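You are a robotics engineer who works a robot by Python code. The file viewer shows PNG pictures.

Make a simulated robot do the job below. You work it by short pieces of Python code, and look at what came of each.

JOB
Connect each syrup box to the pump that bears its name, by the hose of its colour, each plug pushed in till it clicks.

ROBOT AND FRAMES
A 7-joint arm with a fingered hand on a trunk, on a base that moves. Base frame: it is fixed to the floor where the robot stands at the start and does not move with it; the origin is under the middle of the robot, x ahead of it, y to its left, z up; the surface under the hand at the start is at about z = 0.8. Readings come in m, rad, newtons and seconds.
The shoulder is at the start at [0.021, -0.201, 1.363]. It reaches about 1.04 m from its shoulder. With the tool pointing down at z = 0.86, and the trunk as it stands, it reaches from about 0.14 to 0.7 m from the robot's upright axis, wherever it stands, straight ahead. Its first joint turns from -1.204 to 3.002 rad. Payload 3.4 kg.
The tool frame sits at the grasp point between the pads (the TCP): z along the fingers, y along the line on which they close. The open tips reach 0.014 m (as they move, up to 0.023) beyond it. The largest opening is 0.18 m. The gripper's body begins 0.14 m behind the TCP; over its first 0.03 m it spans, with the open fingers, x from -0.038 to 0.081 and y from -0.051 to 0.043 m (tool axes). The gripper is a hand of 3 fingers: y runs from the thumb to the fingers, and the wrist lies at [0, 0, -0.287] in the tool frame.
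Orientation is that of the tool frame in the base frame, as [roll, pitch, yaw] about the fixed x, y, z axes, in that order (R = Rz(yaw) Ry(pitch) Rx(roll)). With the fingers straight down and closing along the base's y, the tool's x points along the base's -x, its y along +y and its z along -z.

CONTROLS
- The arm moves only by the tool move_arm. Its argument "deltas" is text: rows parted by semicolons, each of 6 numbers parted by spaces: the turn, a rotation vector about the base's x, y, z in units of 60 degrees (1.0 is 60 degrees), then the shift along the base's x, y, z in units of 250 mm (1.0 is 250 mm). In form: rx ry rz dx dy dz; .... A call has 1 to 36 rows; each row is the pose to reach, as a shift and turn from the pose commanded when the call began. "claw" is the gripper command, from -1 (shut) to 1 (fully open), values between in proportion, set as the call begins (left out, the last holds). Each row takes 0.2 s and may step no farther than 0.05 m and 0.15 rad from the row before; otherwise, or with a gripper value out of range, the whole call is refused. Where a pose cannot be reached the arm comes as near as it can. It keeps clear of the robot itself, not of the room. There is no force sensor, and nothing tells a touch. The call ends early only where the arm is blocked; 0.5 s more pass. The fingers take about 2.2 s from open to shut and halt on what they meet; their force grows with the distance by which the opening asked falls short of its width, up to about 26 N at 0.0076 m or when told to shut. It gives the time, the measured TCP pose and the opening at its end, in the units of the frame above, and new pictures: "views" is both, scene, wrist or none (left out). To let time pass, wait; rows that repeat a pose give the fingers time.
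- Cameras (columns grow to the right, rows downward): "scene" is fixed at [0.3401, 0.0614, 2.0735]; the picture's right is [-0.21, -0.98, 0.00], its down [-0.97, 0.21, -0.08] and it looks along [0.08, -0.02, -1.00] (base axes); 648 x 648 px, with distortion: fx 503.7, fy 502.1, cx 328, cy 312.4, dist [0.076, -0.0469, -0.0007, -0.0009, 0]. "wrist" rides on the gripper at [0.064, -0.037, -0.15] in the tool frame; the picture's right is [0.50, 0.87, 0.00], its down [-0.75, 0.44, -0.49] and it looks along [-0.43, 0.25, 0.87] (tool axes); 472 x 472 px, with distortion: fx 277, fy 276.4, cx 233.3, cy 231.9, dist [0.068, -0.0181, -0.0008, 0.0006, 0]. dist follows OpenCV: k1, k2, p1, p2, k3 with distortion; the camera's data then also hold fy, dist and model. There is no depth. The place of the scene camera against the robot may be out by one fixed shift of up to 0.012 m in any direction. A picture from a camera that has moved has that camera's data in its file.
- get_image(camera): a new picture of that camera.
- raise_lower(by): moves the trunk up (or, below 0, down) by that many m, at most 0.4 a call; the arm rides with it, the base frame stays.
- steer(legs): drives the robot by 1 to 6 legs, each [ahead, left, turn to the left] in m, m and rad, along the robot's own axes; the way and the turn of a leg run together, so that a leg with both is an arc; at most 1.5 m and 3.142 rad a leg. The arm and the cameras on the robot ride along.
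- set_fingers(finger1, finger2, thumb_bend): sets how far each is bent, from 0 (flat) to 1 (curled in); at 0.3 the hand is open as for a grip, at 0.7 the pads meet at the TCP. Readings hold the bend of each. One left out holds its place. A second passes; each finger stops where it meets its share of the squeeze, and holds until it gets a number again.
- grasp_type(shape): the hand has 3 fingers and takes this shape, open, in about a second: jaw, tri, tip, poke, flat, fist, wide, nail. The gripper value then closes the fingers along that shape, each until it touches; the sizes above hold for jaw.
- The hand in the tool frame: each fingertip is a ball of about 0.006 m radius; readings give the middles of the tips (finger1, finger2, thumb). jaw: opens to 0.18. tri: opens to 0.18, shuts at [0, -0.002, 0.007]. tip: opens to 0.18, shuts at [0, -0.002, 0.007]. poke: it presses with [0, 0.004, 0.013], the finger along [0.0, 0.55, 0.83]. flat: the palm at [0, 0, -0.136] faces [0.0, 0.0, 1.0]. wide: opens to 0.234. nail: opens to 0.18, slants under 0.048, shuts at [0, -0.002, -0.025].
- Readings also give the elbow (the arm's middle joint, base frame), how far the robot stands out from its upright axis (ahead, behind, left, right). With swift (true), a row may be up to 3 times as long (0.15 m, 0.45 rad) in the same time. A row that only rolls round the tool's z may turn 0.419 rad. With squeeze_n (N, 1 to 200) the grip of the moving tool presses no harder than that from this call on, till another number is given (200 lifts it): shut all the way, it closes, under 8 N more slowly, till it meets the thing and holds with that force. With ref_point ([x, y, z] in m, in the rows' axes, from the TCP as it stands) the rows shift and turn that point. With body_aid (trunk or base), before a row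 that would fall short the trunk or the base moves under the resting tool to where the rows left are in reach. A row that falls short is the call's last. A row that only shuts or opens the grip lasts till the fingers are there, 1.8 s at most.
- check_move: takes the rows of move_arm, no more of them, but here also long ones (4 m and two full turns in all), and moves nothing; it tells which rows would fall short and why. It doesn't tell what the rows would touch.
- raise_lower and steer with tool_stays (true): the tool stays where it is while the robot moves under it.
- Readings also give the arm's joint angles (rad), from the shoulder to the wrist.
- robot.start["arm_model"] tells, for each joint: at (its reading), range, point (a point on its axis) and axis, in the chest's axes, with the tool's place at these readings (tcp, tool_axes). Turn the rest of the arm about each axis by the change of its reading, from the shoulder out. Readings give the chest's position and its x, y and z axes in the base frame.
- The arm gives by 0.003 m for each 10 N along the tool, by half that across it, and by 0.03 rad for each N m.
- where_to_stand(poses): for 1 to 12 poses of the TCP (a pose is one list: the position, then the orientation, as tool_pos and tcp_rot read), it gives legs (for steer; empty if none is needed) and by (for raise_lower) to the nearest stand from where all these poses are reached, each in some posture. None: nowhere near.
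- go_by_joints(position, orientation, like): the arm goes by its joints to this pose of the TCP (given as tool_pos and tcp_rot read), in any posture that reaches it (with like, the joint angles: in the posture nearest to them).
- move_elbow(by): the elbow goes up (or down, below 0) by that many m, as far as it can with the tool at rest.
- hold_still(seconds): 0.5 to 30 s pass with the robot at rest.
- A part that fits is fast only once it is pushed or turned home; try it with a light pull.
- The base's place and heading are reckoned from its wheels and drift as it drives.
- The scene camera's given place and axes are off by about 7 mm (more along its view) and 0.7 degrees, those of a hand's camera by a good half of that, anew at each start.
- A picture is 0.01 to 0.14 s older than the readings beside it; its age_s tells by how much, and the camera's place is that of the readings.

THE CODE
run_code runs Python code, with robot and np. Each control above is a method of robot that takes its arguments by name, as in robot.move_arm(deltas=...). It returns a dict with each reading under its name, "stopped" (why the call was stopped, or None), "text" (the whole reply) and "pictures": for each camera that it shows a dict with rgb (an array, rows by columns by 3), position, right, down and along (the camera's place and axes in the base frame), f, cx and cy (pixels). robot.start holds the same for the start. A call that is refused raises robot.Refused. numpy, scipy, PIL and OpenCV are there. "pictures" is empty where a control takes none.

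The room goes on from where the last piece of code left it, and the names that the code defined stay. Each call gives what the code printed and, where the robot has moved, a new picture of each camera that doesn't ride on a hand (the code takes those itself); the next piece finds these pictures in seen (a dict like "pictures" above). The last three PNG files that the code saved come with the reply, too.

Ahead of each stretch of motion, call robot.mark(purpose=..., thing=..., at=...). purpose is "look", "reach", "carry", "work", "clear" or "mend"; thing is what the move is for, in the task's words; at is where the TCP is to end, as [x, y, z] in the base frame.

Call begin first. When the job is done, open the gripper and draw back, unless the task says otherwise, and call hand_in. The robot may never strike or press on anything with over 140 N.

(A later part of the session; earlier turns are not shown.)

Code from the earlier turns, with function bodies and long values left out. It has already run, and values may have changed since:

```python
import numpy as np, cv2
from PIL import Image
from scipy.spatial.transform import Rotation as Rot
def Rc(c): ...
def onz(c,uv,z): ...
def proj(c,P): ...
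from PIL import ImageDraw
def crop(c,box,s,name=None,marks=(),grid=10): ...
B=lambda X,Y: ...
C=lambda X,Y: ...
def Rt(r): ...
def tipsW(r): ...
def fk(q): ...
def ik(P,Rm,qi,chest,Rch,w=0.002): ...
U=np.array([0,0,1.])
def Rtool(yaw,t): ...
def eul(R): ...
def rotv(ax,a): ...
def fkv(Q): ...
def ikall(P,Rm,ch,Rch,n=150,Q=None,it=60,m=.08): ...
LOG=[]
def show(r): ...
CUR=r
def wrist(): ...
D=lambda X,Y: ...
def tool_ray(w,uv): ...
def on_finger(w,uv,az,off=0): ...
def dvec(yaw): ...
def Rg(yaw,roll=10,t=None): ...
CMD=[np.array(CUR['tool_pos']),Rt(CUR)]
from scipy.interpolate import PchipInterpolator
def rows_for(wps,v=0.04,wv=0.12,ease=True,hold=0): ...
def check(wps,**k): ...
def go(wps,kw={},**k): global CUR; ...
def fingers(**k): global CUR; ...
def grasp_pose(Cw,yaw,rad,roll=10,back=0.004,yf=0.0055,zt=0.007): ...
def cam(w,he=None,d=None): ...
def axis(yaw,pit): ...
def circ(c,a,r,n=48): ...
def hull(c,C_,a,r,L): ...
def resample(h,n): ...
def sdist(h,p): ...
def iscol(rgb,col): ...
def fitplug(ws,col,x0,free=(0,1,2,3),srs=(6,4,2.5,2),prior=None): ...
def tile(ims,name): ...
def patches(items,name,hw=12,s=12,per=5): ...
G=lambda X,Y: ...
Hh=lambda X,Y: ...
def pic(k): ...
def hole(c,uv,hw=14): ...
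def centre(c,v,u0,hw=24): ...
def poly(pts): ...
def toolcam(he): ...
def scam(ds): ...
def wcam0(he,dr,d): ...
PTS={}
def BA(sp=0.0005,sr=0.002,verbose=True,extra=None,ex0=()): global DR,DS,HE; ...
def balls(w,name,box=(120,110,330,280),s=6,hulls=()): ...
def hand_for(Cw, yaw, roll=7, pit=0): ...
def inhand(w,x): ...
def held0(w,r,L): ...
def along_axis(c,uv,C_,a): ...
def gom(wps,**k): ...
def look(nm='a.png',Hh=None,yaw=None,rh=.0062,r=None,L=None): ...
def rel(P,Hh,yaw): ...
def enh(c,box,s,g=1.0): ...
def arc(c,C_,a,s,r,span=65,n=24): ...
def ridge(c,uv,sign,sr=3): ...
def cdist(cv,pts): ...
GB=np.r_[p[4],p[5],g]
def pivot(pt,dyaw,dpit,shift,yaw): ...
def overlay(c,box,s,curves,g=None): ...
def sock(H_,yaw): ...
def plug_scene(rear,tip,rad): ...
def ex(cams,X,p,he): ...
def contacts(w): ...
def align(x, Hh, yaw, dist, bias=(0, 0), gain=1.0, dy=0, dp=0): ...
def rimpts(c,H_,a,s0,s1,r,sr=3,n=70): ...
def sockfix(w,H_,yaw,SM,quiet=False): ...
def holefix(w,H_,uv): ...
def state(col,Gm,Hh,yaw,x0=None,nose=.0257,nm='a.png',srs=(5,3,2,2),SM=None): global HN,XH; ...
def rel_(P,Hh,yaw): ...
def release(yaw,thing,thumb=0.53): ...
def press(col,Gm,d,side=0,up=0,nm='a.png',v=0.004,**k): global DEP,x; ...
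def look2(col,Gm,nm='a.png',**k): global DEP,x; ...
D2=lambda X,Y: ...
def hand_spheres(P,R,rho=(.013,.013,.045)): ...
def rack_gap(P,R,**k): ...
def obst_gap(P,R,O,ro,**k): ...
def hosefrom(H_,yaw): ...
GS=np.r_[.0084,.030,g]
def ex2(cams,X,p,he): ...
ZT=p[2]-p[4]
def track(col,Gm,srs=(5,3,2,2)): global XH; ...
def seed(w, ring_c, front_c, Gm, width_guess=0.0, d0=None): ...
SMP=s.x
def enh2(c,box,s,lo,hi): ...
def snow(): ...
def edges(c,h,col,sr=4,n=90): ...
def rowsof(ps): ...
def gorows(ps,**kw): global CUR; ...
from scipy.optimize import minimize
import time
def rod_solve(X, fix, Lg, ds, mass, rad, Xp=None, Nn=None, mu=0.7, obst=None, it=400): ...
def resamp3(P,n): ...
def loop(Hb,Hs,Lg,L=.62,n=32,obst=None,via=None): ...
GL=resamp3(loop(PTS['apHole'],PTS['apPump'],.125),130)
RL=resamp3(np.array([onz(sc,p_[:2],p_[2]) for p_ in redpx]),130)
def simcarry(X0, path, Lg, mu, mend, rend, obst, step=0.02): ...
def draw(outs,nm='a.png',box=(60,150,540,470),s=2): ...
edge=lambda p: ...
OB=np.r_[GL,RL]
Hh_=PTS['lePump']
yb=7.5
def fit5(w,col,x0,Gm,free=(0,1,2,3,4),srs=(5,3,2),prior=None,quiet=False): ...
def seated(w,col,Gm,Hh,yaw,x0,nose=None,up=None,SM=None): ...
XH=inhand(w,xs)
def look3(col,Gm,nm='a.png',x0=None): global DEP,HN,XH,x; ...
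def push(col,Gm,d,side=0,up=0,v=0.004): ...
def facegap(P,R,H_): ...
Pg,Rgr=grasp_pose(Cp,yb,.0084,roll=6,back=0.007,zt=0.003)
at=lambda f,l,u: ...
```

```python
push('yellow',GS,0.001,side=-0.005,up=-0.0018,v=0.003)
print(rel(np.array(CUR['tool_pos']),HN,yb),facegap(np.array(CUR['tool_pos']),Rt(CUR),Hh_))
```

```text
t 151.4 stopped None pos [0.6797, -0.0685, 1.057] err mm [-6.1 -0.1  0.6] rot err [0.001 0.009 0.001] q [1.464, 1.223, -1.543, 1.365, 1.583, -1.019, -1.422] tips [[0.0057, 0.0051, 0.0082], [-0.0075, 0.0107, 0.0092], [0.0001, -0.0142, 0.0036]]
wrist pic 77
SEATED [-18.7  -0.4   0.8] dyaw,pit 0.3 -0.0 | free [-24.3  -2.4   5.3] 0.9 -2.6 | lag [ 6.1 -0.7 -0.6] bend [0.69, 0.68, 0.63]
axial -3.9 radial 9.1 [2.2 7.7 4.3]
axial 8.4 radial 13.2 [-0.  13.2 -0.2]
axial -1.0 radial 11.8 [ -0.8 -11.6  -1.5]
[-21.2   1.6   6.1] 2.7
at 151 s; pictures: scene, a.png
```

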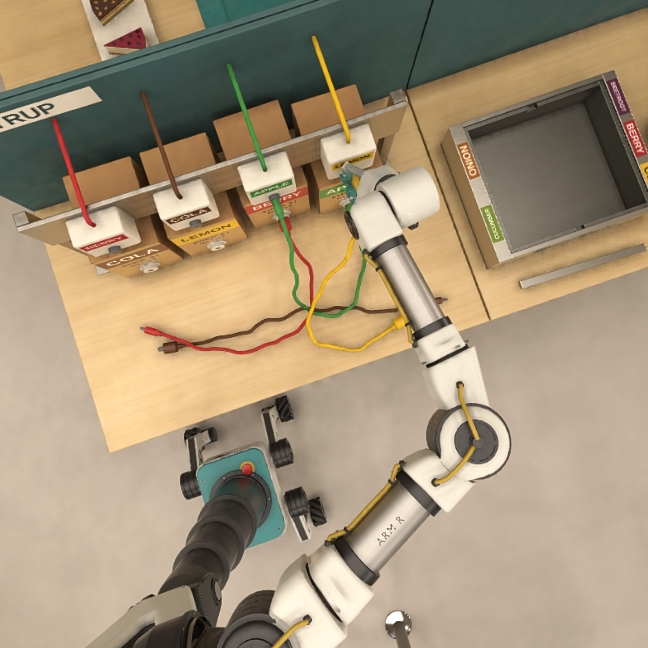

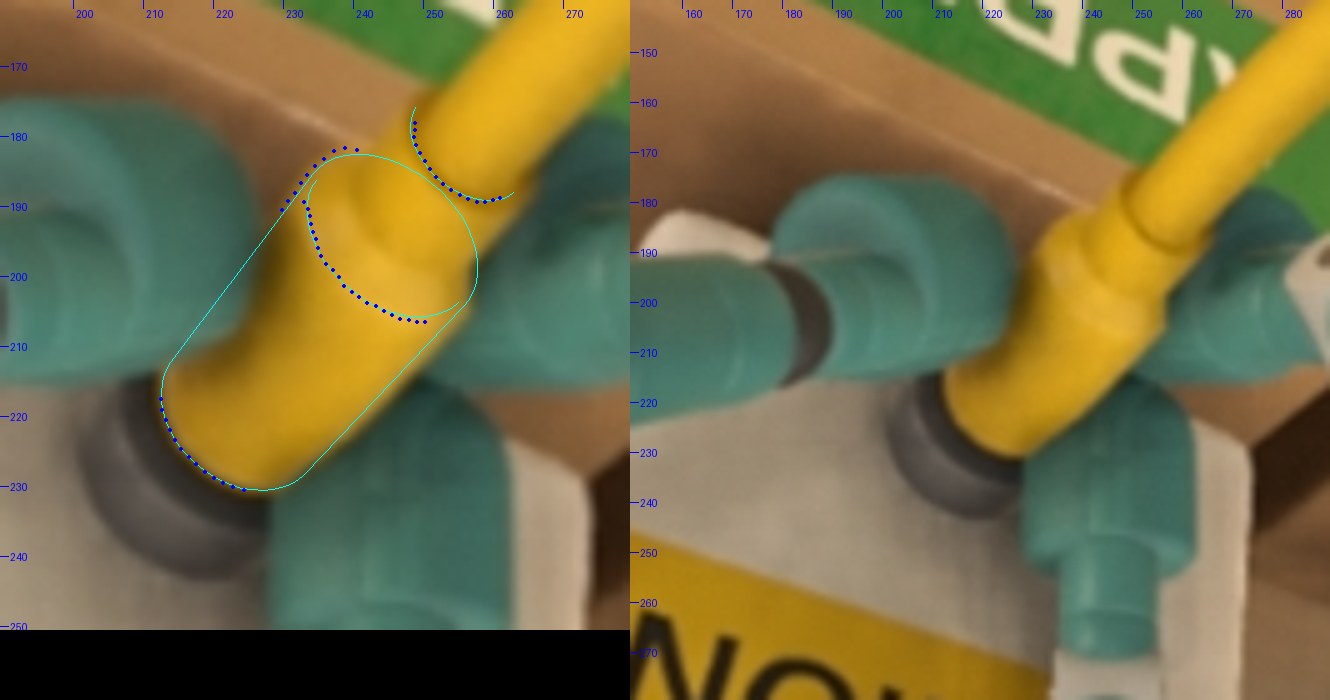

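```python
push('yellow',GS,0.004,side=0.0,up=0.0,v=0.004)
print(rel(np.array(CUR['tool_pos']),HN,yb))
```

```text
t 152.1 stopped None pos [0.6842, -0.0677, 1.0565] err mm [-5.6  0.1  0.1] rot err [0.002 0.009 0.001] q [1.464, 1.211, -1.539, 1.344, 1.59, -1.019, -1.436] tips [[0.0057, 0.0051, 0.0082], [-0.0075, 0.0107, 0.0092], [0.0001, -0.0142, 0.0036]]
wrist pic 78
SEATED [-15.2  -0.6   0.9] dyaw,pit 0.6 -0.3 | free [-20.8  -2.6   5.3] 1.5 -2.7 | lag [ 5.5 -0.9 -0.1] bend [0.69, 0.68, 0.63]
axial -2.8 radial 9.6 [2.6 7.7 5. ]
axial 9.5 radial 13.2 [ 0.4 13.2  0.5]
axial -0.0 radial 11.6 [ -0.5 -11.6  -0.8]
[-16.7   1.6   5.4]
at 152 s; pictures: scene, a.png
```

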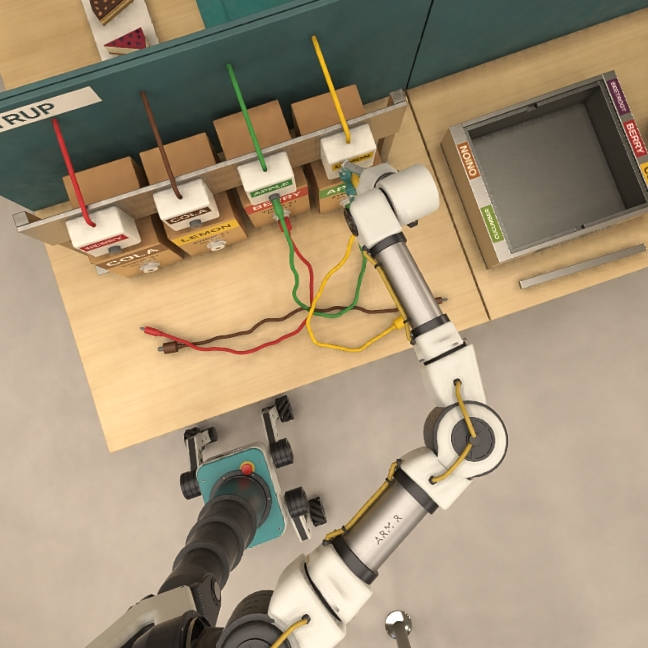

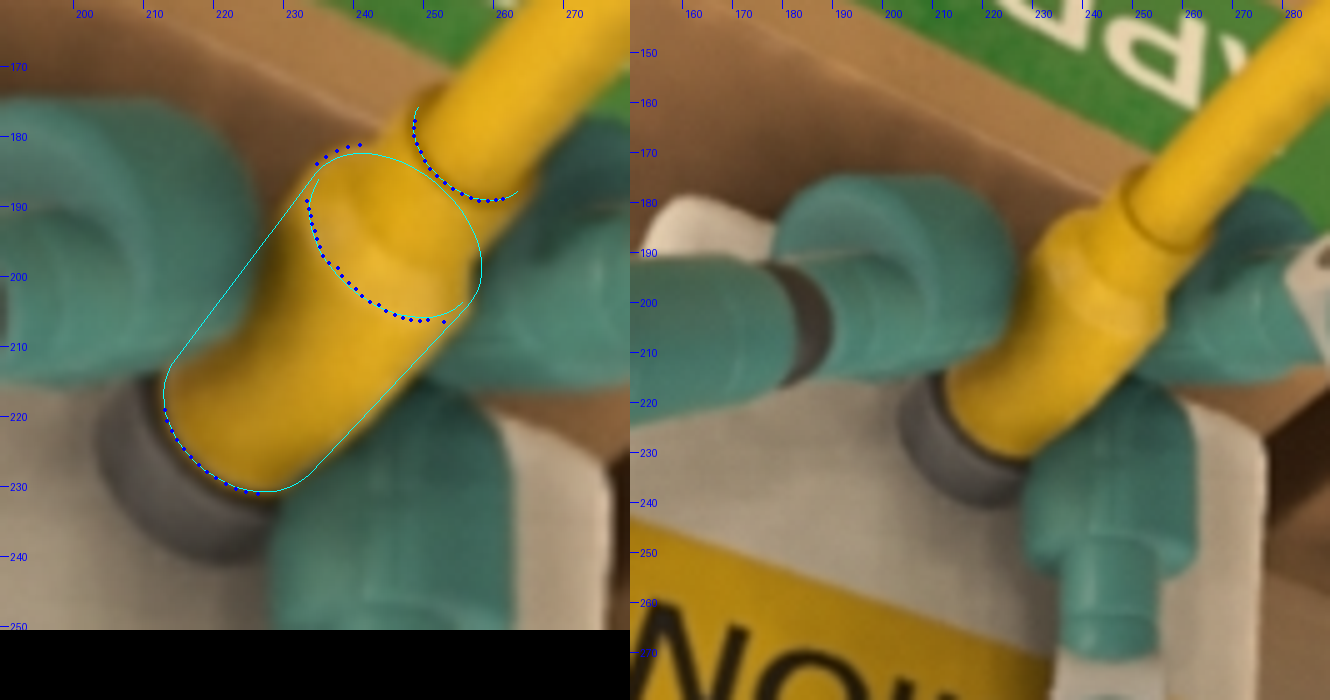

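```python
push('yellow',GS,0.002,side=0.0003,up=-0.0005,v=0.004)
print(rel(np.array(CUR['tool_pos']),HN,yb))
ims=[]
for i,H0 in [(55,'apPump'),(56,'apPump'),(77,'lePump'),(78,'lePump'),(79,'lePump')]:
    w=LOG[i];c=cam(w);H_=sockfix(w,PTS[H0],yb,SMP,True);m=np.ravel(proj(c,H_));m0=np.round(m).astype(int)
    cc=dict(c);cc['rgb']=(255*(c['rgb']/255.)**.6).astype(np.uint8);bx=(m0[0]-22,m0[1]-12,m0[0]+12,m0[1]+26)
    im=crop(cc,bx,12,marks=[m],grid=5);d=ImageDraw.Draw(im)
    uv=proj(c,circ(H_,dvec(yb),.0084));d.line([((q[0]-bx[0]+.5)*12,(q[1]-bx[1]+.5)*12) for q in np.r_[uv,uv[:1]]],fill=(0,255,255));ims.append(im)
W=Image.new('RGB',(1224,912))
for k,im in enumerate(ims): W.paste(im,(((k+(k>1))%3)*408,((k+(k>1))//3)*456))
W.save('b.png')
```

```text
t 152.7 stopped None pos [0.6853, -0.0677, 1.0564] err mm [-6.4 -0.4  0.5] rot err [ 0.003  0.009 -0.   ] q [1.463, 1.206, -1.538, 1.335, 1.59, -1.019, -1.438] tips [[0.0057, 0.0051, 0.0082], [-0.0063, 0.01, 0.008], [0.0001, -0.0142, 0.0036]]
wrist pic 79
SEATED [-15.2  -0.5   0.9] dyaw,pit 0.5 -0.3 | free [-20.5  -2.5   5.1] 1.1 -2.6 | lag [ 6.4 -0.4 -0.5] bend [0.69, 0.68, 0.63]
axial -1.9 radial 9.7 [2.7 7.7 5.2]
axial 8.8 radial 12.5 [ 0.2 12.5  0.2]
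axial 0.8 radial 11.7 [ -0.4 -11.7  -0.6]
[-15.7   1.6   5.2]
at 153 s; pictures: scene, a.png, b.png
```

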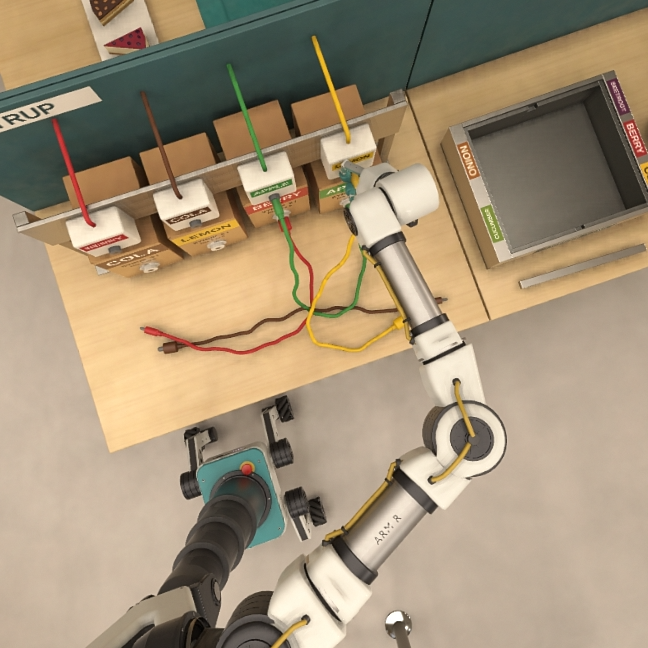

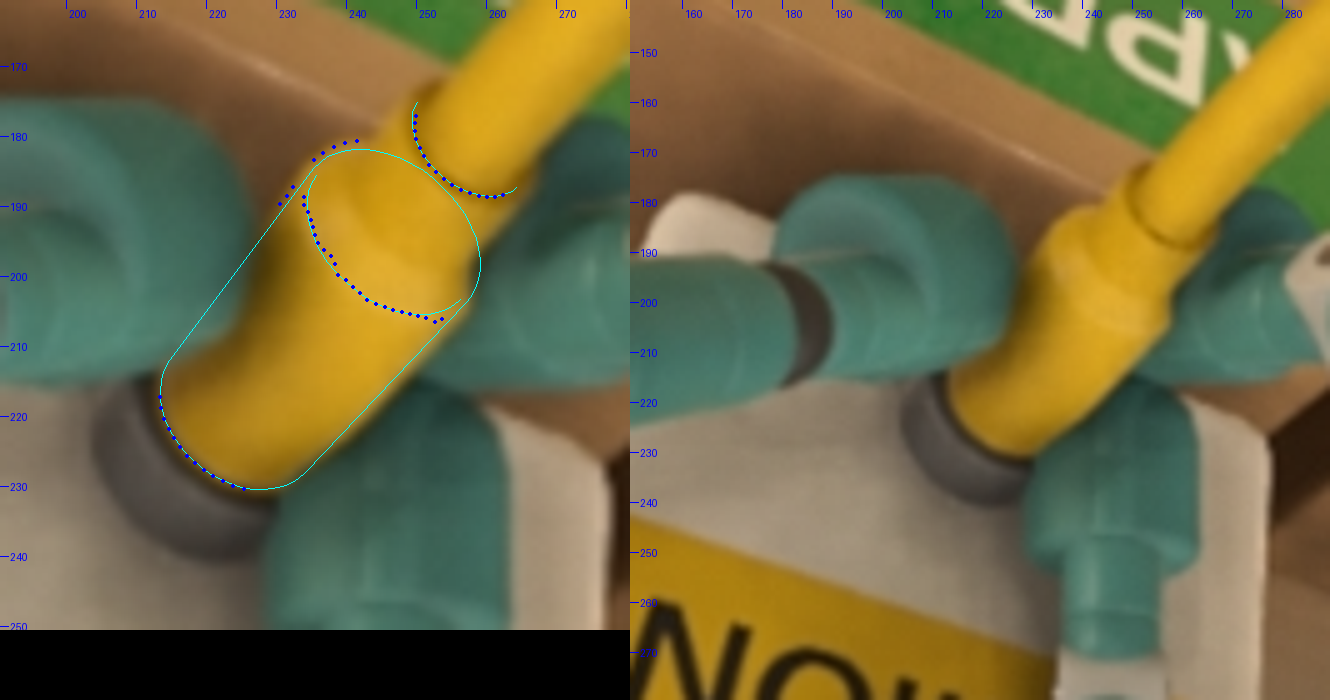

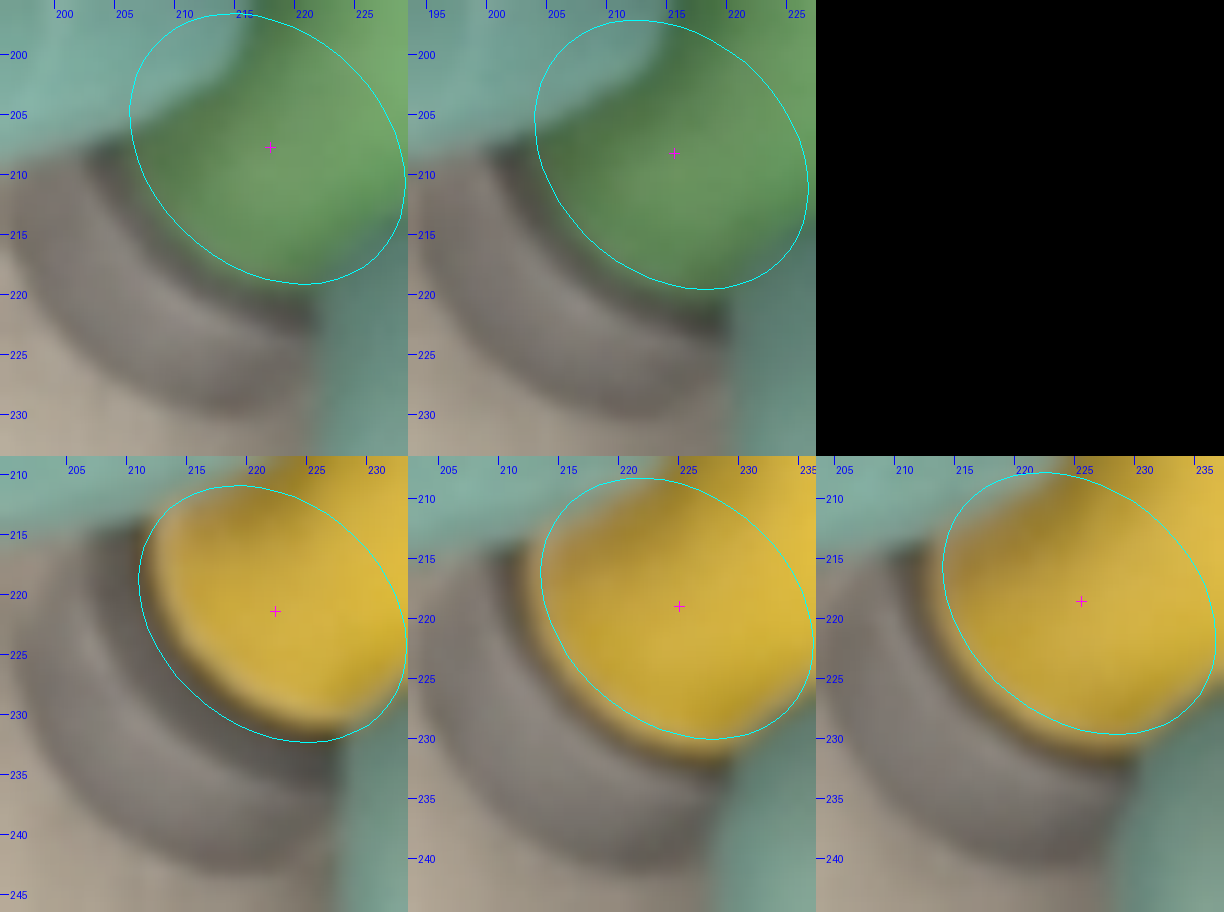

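```python
push('yellow',GS,-0.0115,v=0.008)
sc=snow();crop(sc,(280,270,460,380),7,'b.png')
```

```text
t 153.7 stopped None pos [0.6844, -0.0681, 1.0561] err mm [4.1 0.7 0.2] rot err [ 0.002 -0.006  0.001] q [1.457, 1.232, -1.534, 1.381, 1.574, -1.005, -1.417] tips [[0.0068, 0.0044, 0.0082], [-0.0063, 0.0091, 0.0081], [0.0007, -0.0154, 0.0034]]
wrist pic 80
SEATED [-15.1  -0.5   0.9] dyaw,pit 0.5 -0.2 | free [-21.1  -2.6   5.6] 1.3 -2.7 | lag [-4.1 -0.1 -0.2] bend [0.69, 0.68, 0.63]
axial -3.9 radial 10.2 [3.  8.  5.6]
axial 7.7 radial 12.6 [ 0.1 12.6  0.1]
axial -0.9 radial 11.9 [ -0.4 -11.9  -0.6]
at 154 s; pictures: scene, a.png, b.png
```

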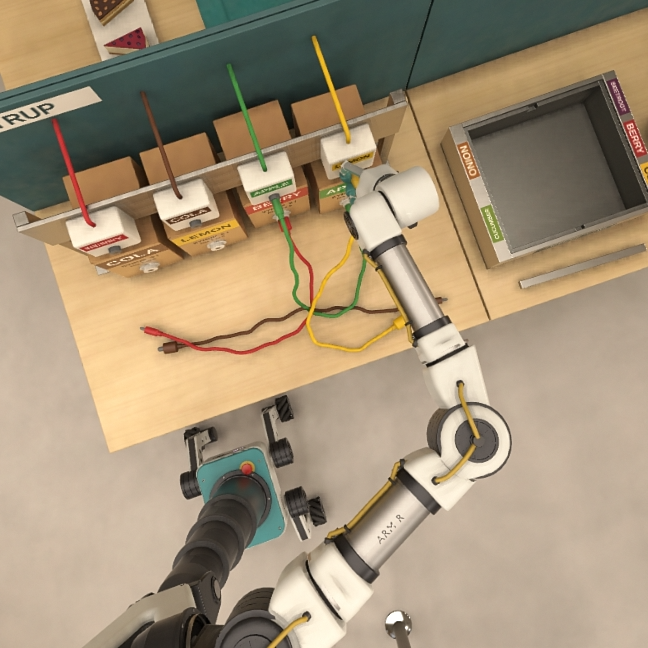

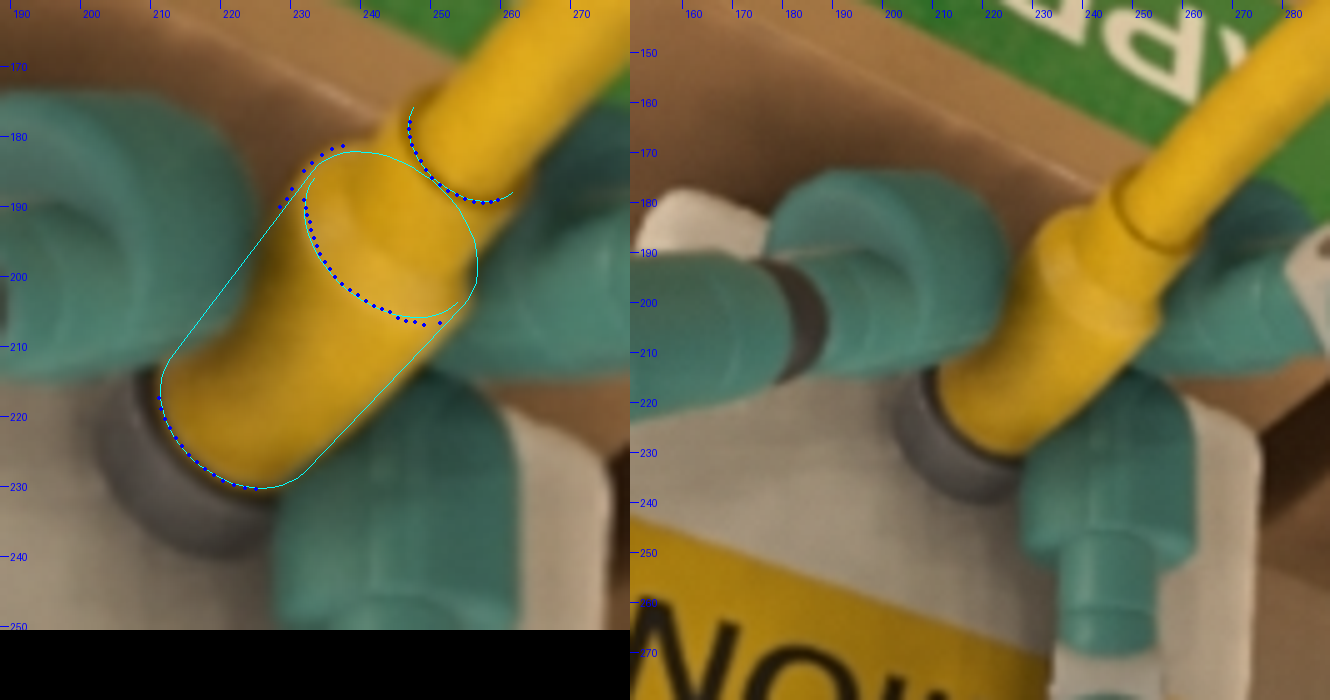

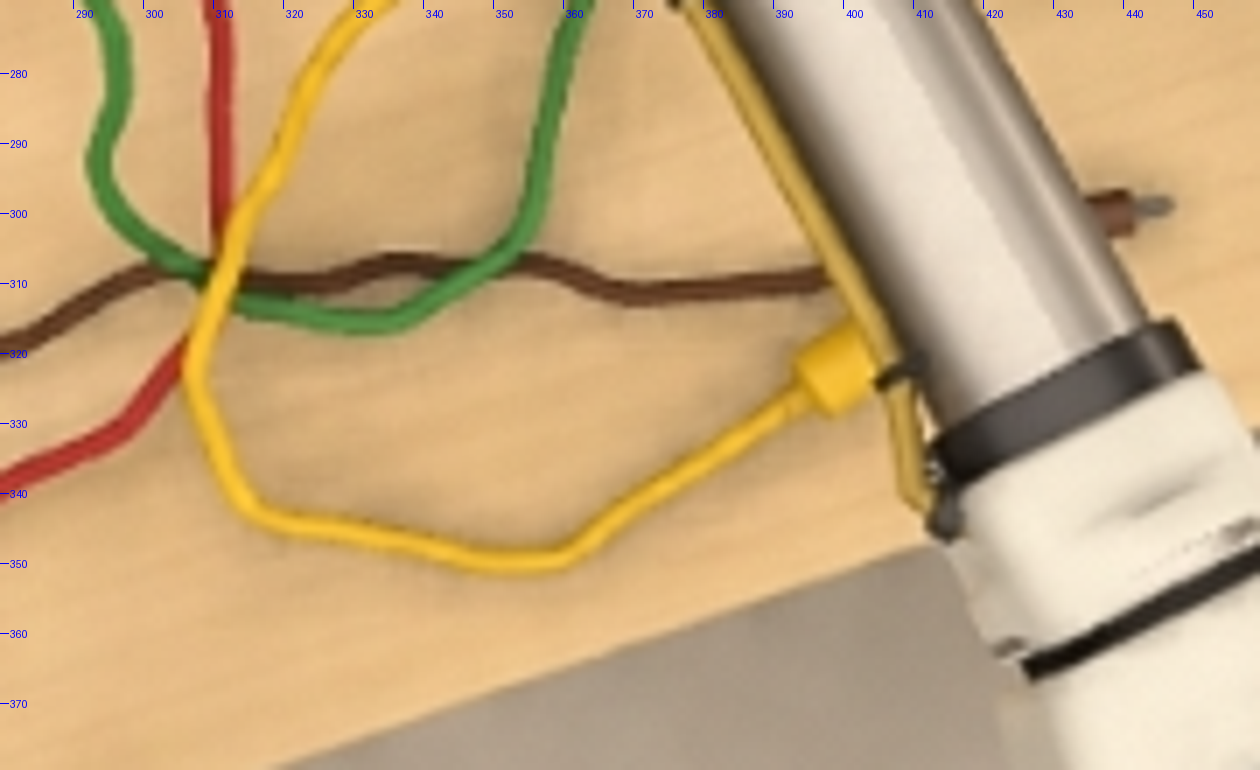

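```python
def holo(t,u0):
    u=u0-t[0]*(u0@t[0]);u/=np.linalg.norm(u)
    for a,b in zip(t[:-1],t[1:]):
        u=u-(a+b)*(u@b)/(1+a@b)
    return u
def rod2(X,fix,Lg,ds,mass,rad,uA,uB,th0,Xp,Nn,mu,obst,gj=.8,it=300,ro=.016):
    EI=Lg**3;GJ=gj*EI;free=~fix;ks=240.;kc=60.;n=len(X);L=ds*(n-2);st={}
    I,J=np.triu_indices(n,4)
    def f(v):
        Y=X.copy();Y[free]=v.reshape(-1,3);G=np.zeros_like(Y)
        e=np.diff(Y,axis=0);l=np.linalg.norm(e,axis=1);t=e/l[:,None]
        E=.5*ks*((l-ds)**2).sum();g=ks*(l-ds)[:,None]*t
        d=t[1:]-t[:-1];E+=.5*EI/ds*(d**2).sum();gt=np.zeros_like(t);gt[1:]+=EI/ds*d;gt[:-1]-=EI/ds*d
        g+=(gt-(gt*t).sum(1)[:,None]*t)/l[:,None]
        if uB is not None:
            u=holo(t,uA);th=np.arctan2(np.cross(u,uB)@t[-1],u@uB);th=th0+(th-th0+np.pi)%(2*np.pi)-np.pi;st['th']=th
            E+=.5*GJ/L*th**2;kb=2*np.cross(t[:-1],t[1:])/(1+(t[:-1]*t[1:]).sum(1))[:,None]*GJ/L*th
            g[:-1]+=kb/(2*l[:-1,None]);g[1:]+=kb/(2*l[1:,None])
        G[1:]+=g;G[:-1]-=g
        E+=(mass*Y[:,2]).sum();G[:,2]+=mass
        pen=np.maximum(ZT+rad-Y[:,2],0);E+=.5*kc*(pen**2).sum();G[:,2]-=kc*pen
        u=(Y-Xp)[:,:2];s=np.sqrt((u**2).sum(1)+.0004**2);E+=mu*(Nn*s).sum();G[:,:2]+=mu*(Nn/s)[:,None]*u
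        E+=.5*.05*((Y-Xp)**2).sum();G+=.05*(Y-Xp)
        if obst is not None:
            dd,j=obst.query(Y);Dv=Y-obst.data[j];p=np.maximum(ro-dd,0);E+=.5*kc*(p**2).sum();G-=kc*(p/dd)[:,None]*Dv
        Dv=Y[I]-Y[J];dd=np.linalg.norm(Dv,axis=1);m=dd<.02
        if m.any():
            p=.02-dd[m];E+=.5*kc*(p**2).sum();gg=-kc*(p/dd[m])[:,None]*Dv[m];np.add.at(G,I[m],gg);np.add.at(G,J[m],-gg)
        return E,G[free].ravel()
    if it==0:
        v=X[free].ravel();dv=np.random.randn(len(v))*1e-7;return (f(v+dv)[0]-f(v-dv)[0])/2,f(v)[1]@dv
    r=minimize(f,X[free].ravel(),jac=True,method='L-BFGS-B',options=dict(maxiter=it,ftol=1e-13,gtol=1e-5));Y=X.copy();Y[free]=r.x.reshape(-1,3);f(r.x)
    return Y,kc*np.maximum(ZT+rad-Y[:,2],0),st.get('th',0)
from scipy.spatial import cKDTree
def simclamp(X0,yA,path,obst,Lg=.13,mu=.5,tw0=0,step=.025,gj=.8):
    # X0 from the fixed plug's neck to the held plug's neck
    n=len(X0);ds=np.linalg.norm(np.diff(X0,axis=0),axis=1).mean();ds=.625/(n-1)
    X=np.r_[[X0[0]+dvec(yA)*ds],X0,[X0[-1]+dvec(path[0][1])*ds]];fix=np.zeros(n+2,bool);fix[[0,1,-2,-1]]=True
    mass=np.full(n+2,ds);rad=np.full(n+2,.0045);N=np.zeros(n+2);ob=cKDTree(obst) if obst is not None else None
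    X[-2]=path[0][0]-dvec(path[0][1])*.028;X[-1]=X[-2]+dvec(path[0][1])*ds
    for k in range(2): X,N,_=rod2(X,fix,Lg,ds,mass,rad,U,None,0,X.copy(),N,mu,ob,it=800)
    t=np.diff(X,axis=0);t/=np.linalg.norm(t,axis=1)[:,None];uB0=Rot.from_rotvec(t[-1]*tw0).apply(holo(t,U));th=tw0;out=[X.copy()];ths=[th]
    P=np.array([p[0] for p in path]);Yw=np.array([p[1] for p in path]);s=np.r_[0,np.cumsum(np.linalg.norm(np.diff(P,axis=0),axis=1)+1e-3*abs(np.diff(Yw)))]
    for t in np.linspace(0,s[-1],int(s[-1]/step)+2)[1:]:
        c=PchipInterpolator(s,P)(t);yy=np.interp(t,s,Yw);Xp=X.copy();dl=c-dvec(yy)*.028-X[-2]
        X=X+dl*np.r_[0,np.linspace(0,1,n+1)][:,None]**4;X[-2]=c-dvec(yy)*.028;X[-1]=X[-2]+dvec(yy)*ds
        uB=Rot.from_rotvec(U*np.radians(yy-Yw[0])).apply(uB0)
        X,N,th=rod2(X,fix,Lg,ds,mass,rad,U,uB,th,Xp,N,mu,ob,gj=gj);out.append(X.copy());ths.append(th)
    return out,np.degrees(ths).round()
Cyb=onz(sc,(400.5,321),.8146);a_=onz(sc,(388,328.5),.8146);ywb=np.degrees(np.arctan2(*(Cyb-a_)[1::-1]));print(Cyb,ywb)
ypx=[(334,269,1.0),(320,290,.95),(307,320,.88),(316,343,.83),(358,350,.807)]
Y0=resamp3(np.array([PTS['lePump']-dvec(7.5)*.043,PTS['lePump']-dvec(7.5)*.10]+[onz(sc,p_[:2],p_[2]) for p_ in ypx]+[Cyb-dvec(ywb)*.028]),32)
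print(np.linalg.norm(np.diff(Y0,axis=0),axis=1).sum())
fx=np.zeros(32,bool);fx[[0,1,-2,-1]]=True
print(rod2(Y0,fx,.3,.02,np.full(32,.02),np.full(32,.0045),U,U,6.,Y0,np.zeros(32),.5,None,gj=50,it=0))
```

```text
[ 0.3884 -0.1381  0.8146] -70.5638097691349
0.6382123317122834
(np.float64(-0.0001293633924426274), np.float64(-0.00012936339248074247))
at 154 s; pictures: none, as the robot has not moved
```

```python
Hb=PTS['leHole']-dvec(7.8)*.016;pre=PTS['leHole']-dvec(7.8)*.06
paths={'low south':[(Cyb,ywb),([.37,-.08,.87],-55),([.33,.08,.88],-25),([.38,.24,.88],0),([.52,.26,.86],7.8),(pre,7.8),(Hb,7.8)],
'mid':[(Cyb,ywb),([.39,-.10,.92],-50),([.40,.03,1.02],-20),([.45,.20,1.02],0),([.54,.255,.90],7.8),(pre,7.8),(Hb,7.8)],
'high':[(Cyb,ywb),([.40,-.11,.97],-50),([.45,.0,1.13],-20),([.50,.18,1.10],0),([.55,.255,.93],7.8),(pre,7.8),(Hb,7.8)],
'south high':[(Cyb,ywb),([.33,-.10,.92],-50),([.27,.05,1.0],-20),([.35,.24,.98],0),([.52,.26,.88],7.8),(pre,7.8),(Hb,7.8)]}
outs=[]
for k,pth in paths.items():
    t0=time.time();o,ths=simclamp(Y0,7.5,[(np.array(a,float),b) for a,b in pth],OB,step=.03);outs.append(o);print(k,round(time.time()-t0,1),ths)
def draw3(outs,nm='a.png',ob=None,every=4):
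    import itertools
    Wd,Ht=440,330;W=Image.new('RGB',(Wd*3,Ht*len(outs)),'white');d=ImageDraw.Draw(W)
    for r,out in enumerate(outs):
        views=[lambda P:np.c_[(.55-P[:,1])*520,(.78-P[:,0])*520+r*Ht],lambda P:np.c_[(.55-P[:,1])*520+Wd,(1.35-P[:,2])*520+r*Ht],lambda P:np.c_[(P[:,0]-.1)*520+2*Wd,(1.35-P[:,2])*520+r*Ht]]
        for V in views:
            for Q,col in (ob or [(GL,'green'),(RL,'red')]): d.line([tuple(q) for q in V(Q)],fill=col,width=2)
            for k in range(0,len(out),every): d.line([tuple(q) for q in V(out[k])],fill=(150,190,255))
            d.line([tuple(q) for q in V(out[0])],fill=(200,160,0),width=2);d.line([tuple(q) for q in V(out[-1])],fill=(255,0,255),width=3);d.line([tuple(q) for q in V(np.array([o[-1] for o in out]))],fill=(0,0,0))
    W.save(nm)
draw3(outs)
```

```text
low south 12.8 [  0.  14.  34.  54.  70.  84. 116. 126. 135. 143. 152. 164. 179. 203.
 238. 274. 301. 317. 338. 365. 385. 396. 409. 419. 428. 434. 440.]
mid 13.4 [  0.  10.  29.  48.  67.  90. 108. 136. 180. 201. 215. 229. 243. 258.
 274. 289. 305. 317. 327. 337. 350. 365. 381. 396. 407. 426. 439. 446.
 441.]
high 16.2 [  0.  10.  28.  50.  71. 104. 136. 157. 170. 184. 196. 208. 218. 228.
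 237. 247. 259. 272. 284. 296. 305. 315. 327. 341. 354. 368. 382. 394.
 404. 416. 439. 445. 441.]
south high 15.5 [  0.  13.  38.  61.  95. 118. 133. 146. 156. 165. 175. 185. 198. 211.
 228. 248. 269. 288. 303. 315. 323. 332. 343. 357. 374. 390. 403. 412.
 428. 439. 446. 441.]
at 154 s; pictures: a.png
```

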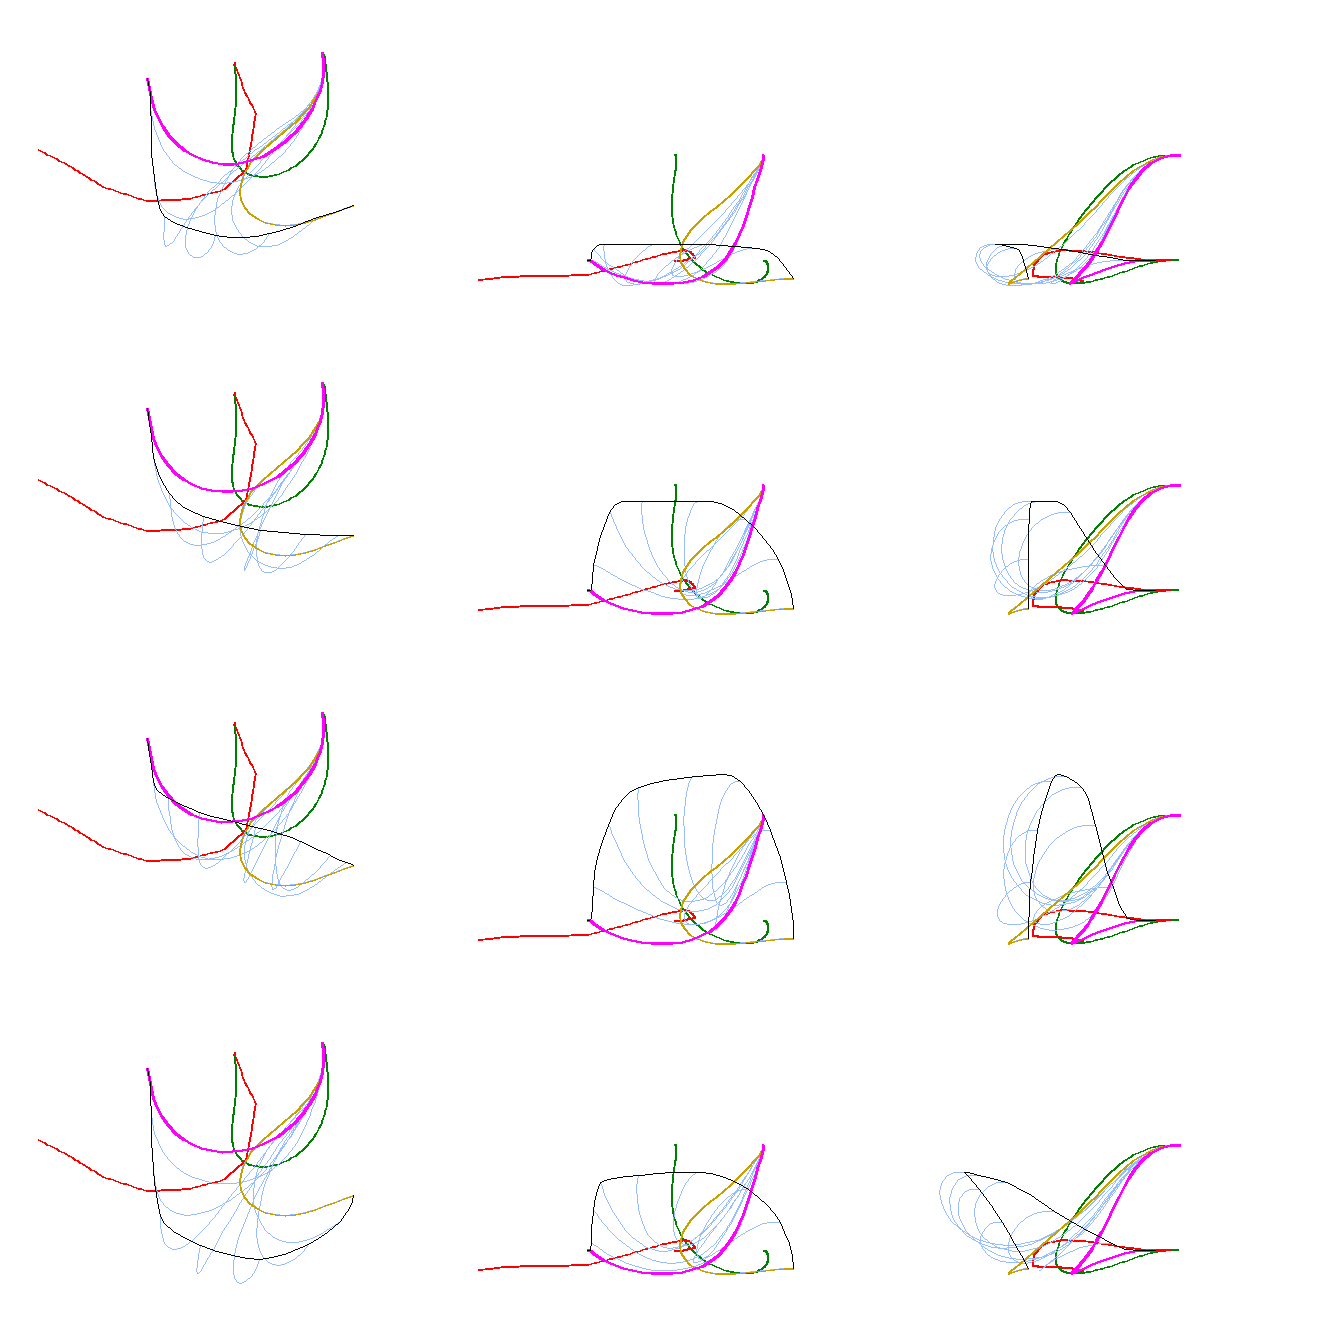

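```python
YL=resamp3(outs[1][0][1:-4],100)
def pathgap(wps,O,ro=.005,**k):
    d,n=rows_for(wps,**k);g=[]
    for row in d.split(';'):
        v=np.array(row.split(),float);P=CMD[0]+v[3:]*.25;R=Rot.from_rotvec(v[:3]*np.radians(60)).as_matrix()@CMD[1];g.append(round(obst_gap(P,R,O,ro)*1e3))
    return g
Pg,Rgr=grasp_pose(Cyb,ywb,.0134,roll=7,back=0.004,yf=0.0045,zt=0.009)
P0,R0=CMD
ret=[(P0+dvec(97.5)*0.004-dvec(7.5)*0.006+U*0.004,R0),(P0+dvec(97.5)*0.006-dvec(7.5)*0.035+U*0.045,R0)]
wps=ret+[(np.array([0.53,-0.15,1.085]),Rg(-20,7)),(np.array([0.41,-0.15,0.96]),Rg(-62,7)),(Pg+U*0.05,Rgr)]
print(pathgap(wps,np.r_[YL,GL,RL],v=.045,wv=.14));check(wps+[(Pg,Rgr)],v=.045,wv=.14)
print(obst_gap(Pg,Rgr,np.r_[YL[:80],GL,RL],.005))
```

```text
[6, 34, 41, 67, 94, 109, 120, 130, 140, 145, 140, 119, 87, 73]
16 rows: every row is in reach
fingertips at the last pose, as now bent (base frame): [[0.403, -0.121, 0.815], [0.411, -0.131, 0.822], [0.386, -0.132, 0.82]]
0.0736
at 154 s; pictures: scene
```

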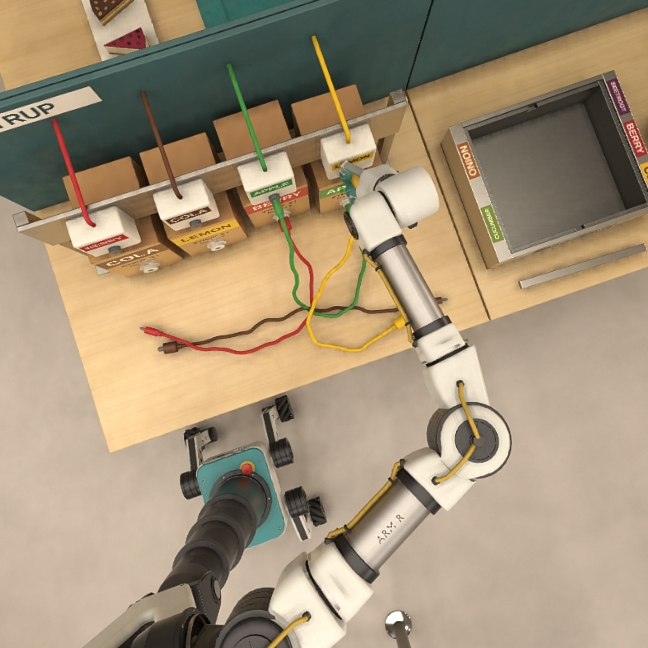

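```python
ret=release(7.5,'yellow hose plug in LEMON pump',thumb=0.53)
P0,R0=CMD
ret=[(P0+dvec(97.5)*0.009-dvec(7.5)*0.004+U*0.003,R0),(P0+dvec(97.5)*0.011-dvec(7.5)*0.033+U*0.045,R0)]
robot.mark(purpose='reach',thing='yellow hose, big plug',at=[float(v) for v in Pg])
wps=ret+[(np.array([0.53,-0.15,1.085]),Rg(-20,7)),(np.array([0.41,-0.15,0.96]),Rg(-62,7)),(Pg+U*0.045,Rgr)]
go(wps,v=0.042,wv=0.14)
w=wrist();D0=None
x,im=fit5(w,'yellow',[*Cyb,np.radians(ywb),0],GB,free=(0,1,3),srs=(8,5,3,2,2))
tile([im,crop(cam(w),(60,0,400,340),2)],'a.png')
sc=snow();crop(sc,(240,130,420,250),7,'b.png')
```

```text
t 155.0 None pos [0.6814, -0.0662, 1.0555] bend [0.68, 0.69, 0.54] w 0.0297 tips [[0.0081, 0.0059, 0.0078], [-0.0036, 0.0077, 0.0081], [0.0011, -0.0378, 0.004]]
t 159.3 stopped None pos [0.3984, -0.1274, 0.8702] err mm [-0.3 -1.5  0.8] rot err [-0.001  0.002  0.005] q [1.155, 1.559, -1.951, 2.056, 0.562, -1.07, 0.785] tips [[0.01, 0.0057, 0.0069], [-0.0107, 0.0073, 0.0074], [0.0002, -0.0454, 0.0067]]
wrist pic 81
C [ 0.3863 -0.1365  0.8146] yaw,pitch [-66.4   0. ] n 75 21 16 rms 0.34 in hand [ 0.0203 -0.021   0.0497] [-0.8851  0.0674  0.4606]
at 159 s; pictures: scene, a.png, b.png
```

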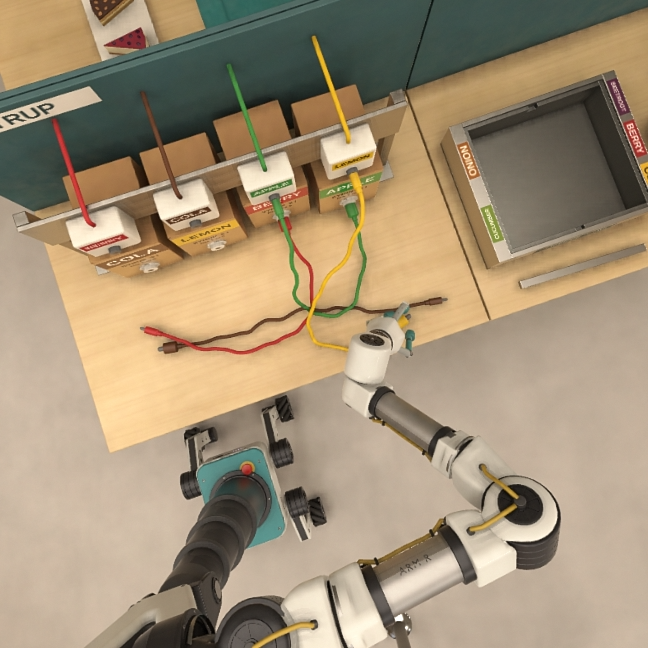

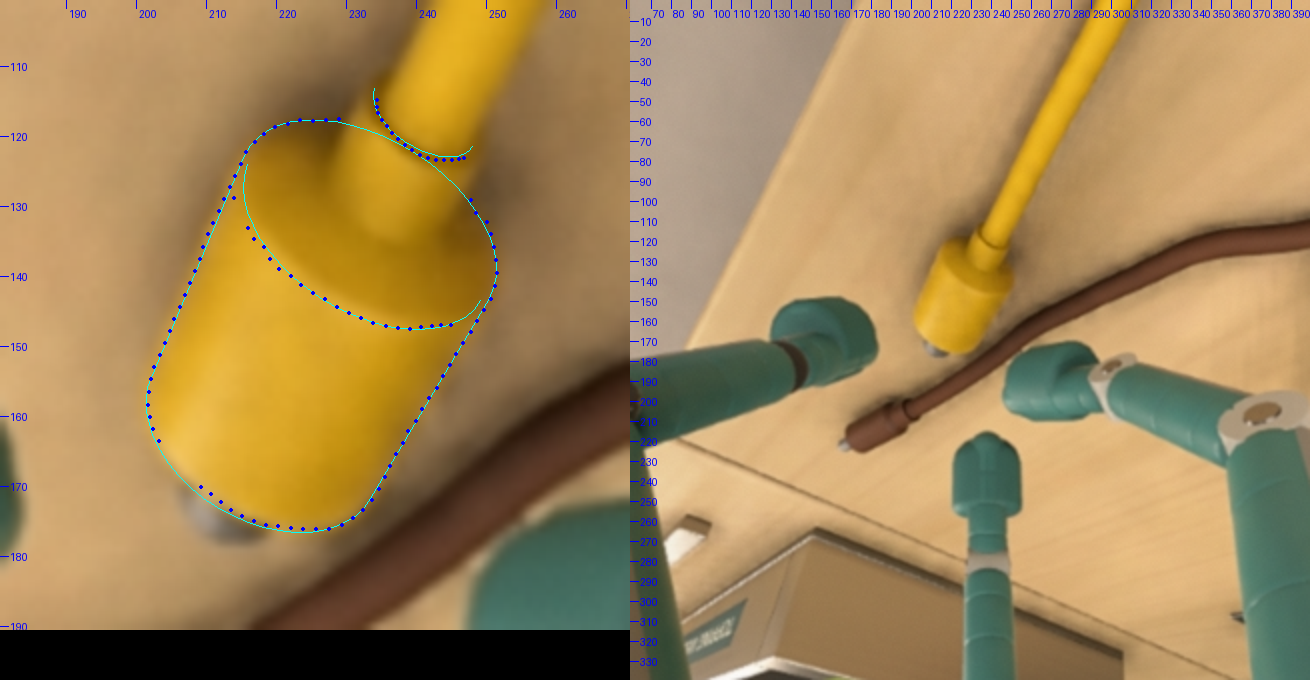

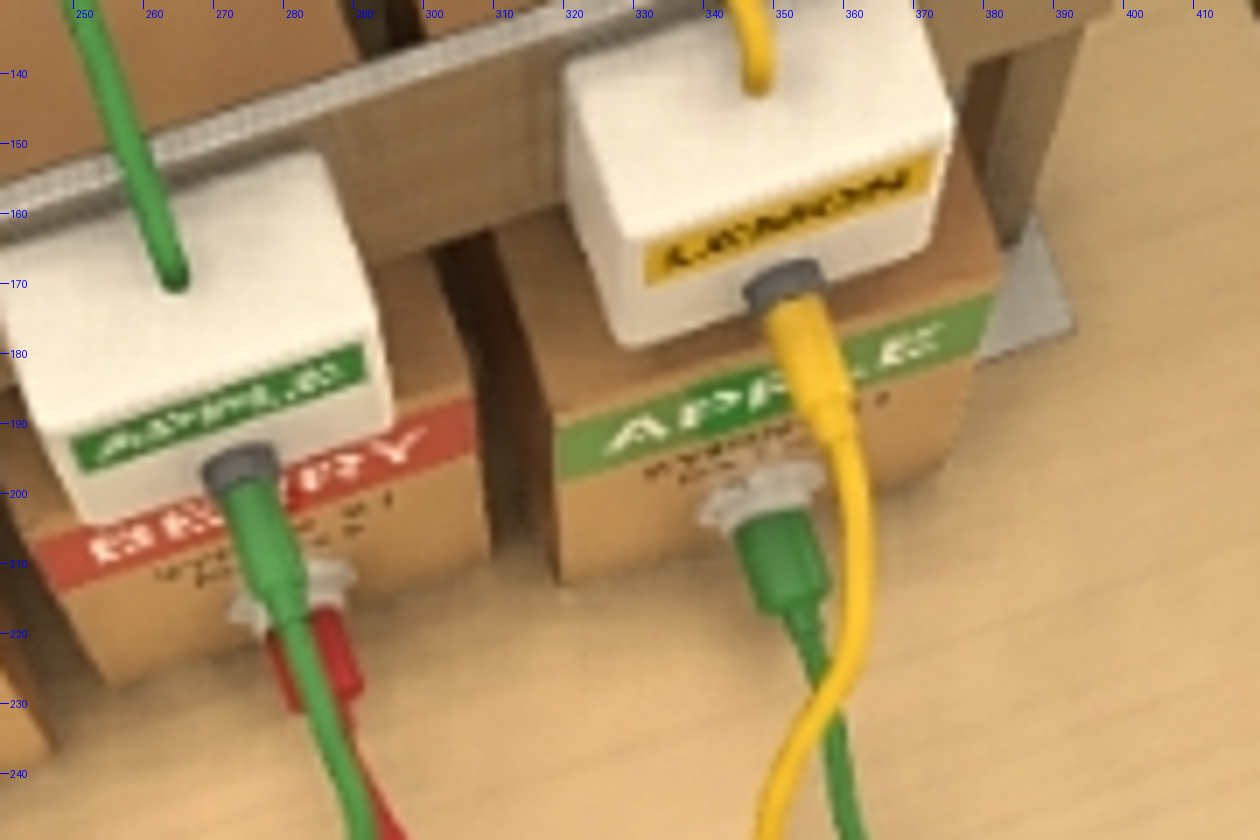

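```python
Cyb=x[:3].copy();ywb=-67.0
c=cam(LOG[-1])
BR=resamp3(np.array([onz(c,p_,ZT+.0055) for p_ in [(340,122),(300,139),(262,159),(240,176),(215,193),(195,205)]]),40)
print([rel(q,Cyb,ywb).tolist() for q in BR[::4]])
Pg,Rgr=grasp_pose(Cyb,ywb,.0134,roll=7,back=0.004,yf=0.0045,zt=0.009)
for t in np.array(CUR['fingertips']): q=Pg+Rgr@t;print(rel(q,Cyb,ywb),'to brown',round(np.linalg.norm(BR-q,axis=1).min()*1e3-10.5,1))
print(obst_gap(Pg,Rgr,BR,.0045),Pg)
```

```text
[[-48.7, 59.6, -7.9], [-36.1, 51.4, -7.9], [-23.4, 43.4, -7.9], [-10.0, 36.6, -7.9], [3.4, 30.0, -7.9], [17.8, 25.7, -7.9], [32.1, 21.2, -7.9], [46.3, 16.1, -7.9], [60.4, 10.9, -7.9], [74.2, 5.2, -7.9]]
[-13.9  20.8  -0.1] to brown 7.1
[ 4.8 21.3  8.9] to brown 8.1
[ -5.2 -30.5  -1.8] to brown 50.3
0.0049 [ 0.3958 -0.1236  0.8244]
at 159 s; pictures: none, as the robot has not moved
```

```python
Pg[2]=0.8234
Pg=Pg-dvec(ywb+90)*0.0005
gom([(Pg,Rgr)],v=0.016)
w=wrist()
x,im=fit5(w,'yellow',[*Cyb,np.radians(ywb),0],GB,free=(0,1,3),srs=(5,3,2,2));XH=inhand(w,x);contacts(w)
im.save('a.png')
```

```text
t 160.7 stopped None pos [0.395, -0.123, 0.8236] err mm [-0.7 -0.7  1. ] rot err [-0.002  0.001 -0.004] q [1.073, 1.485, -2.004, 1.962, 0.45, -0.963, 0.866] tips [[0.01, 0.0057, 0.0069], [-0.0107, 0.0073, 0.0074], [0.0002, -0.0454, 0.0067]]
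wrist pic 82
C [ 0.3867 -0.1375  0.8146] yaw,pitch [-66.8   0. ] n 54 16 16 rms 0.43 in hand [-0.0057 -0.0143  0.0112] [-0.8899  0.0076  0.4561]
axial -15.8 radial 20.4 [ 1.7 20.1  2.9]
axial 2.9 radial 22.3 [-2.4 21.6 -5.1]
axial -7.5 radial 31.1 [ -0.8 -31.   -1. ]
at 161 s; pictures: scene, a.png
```

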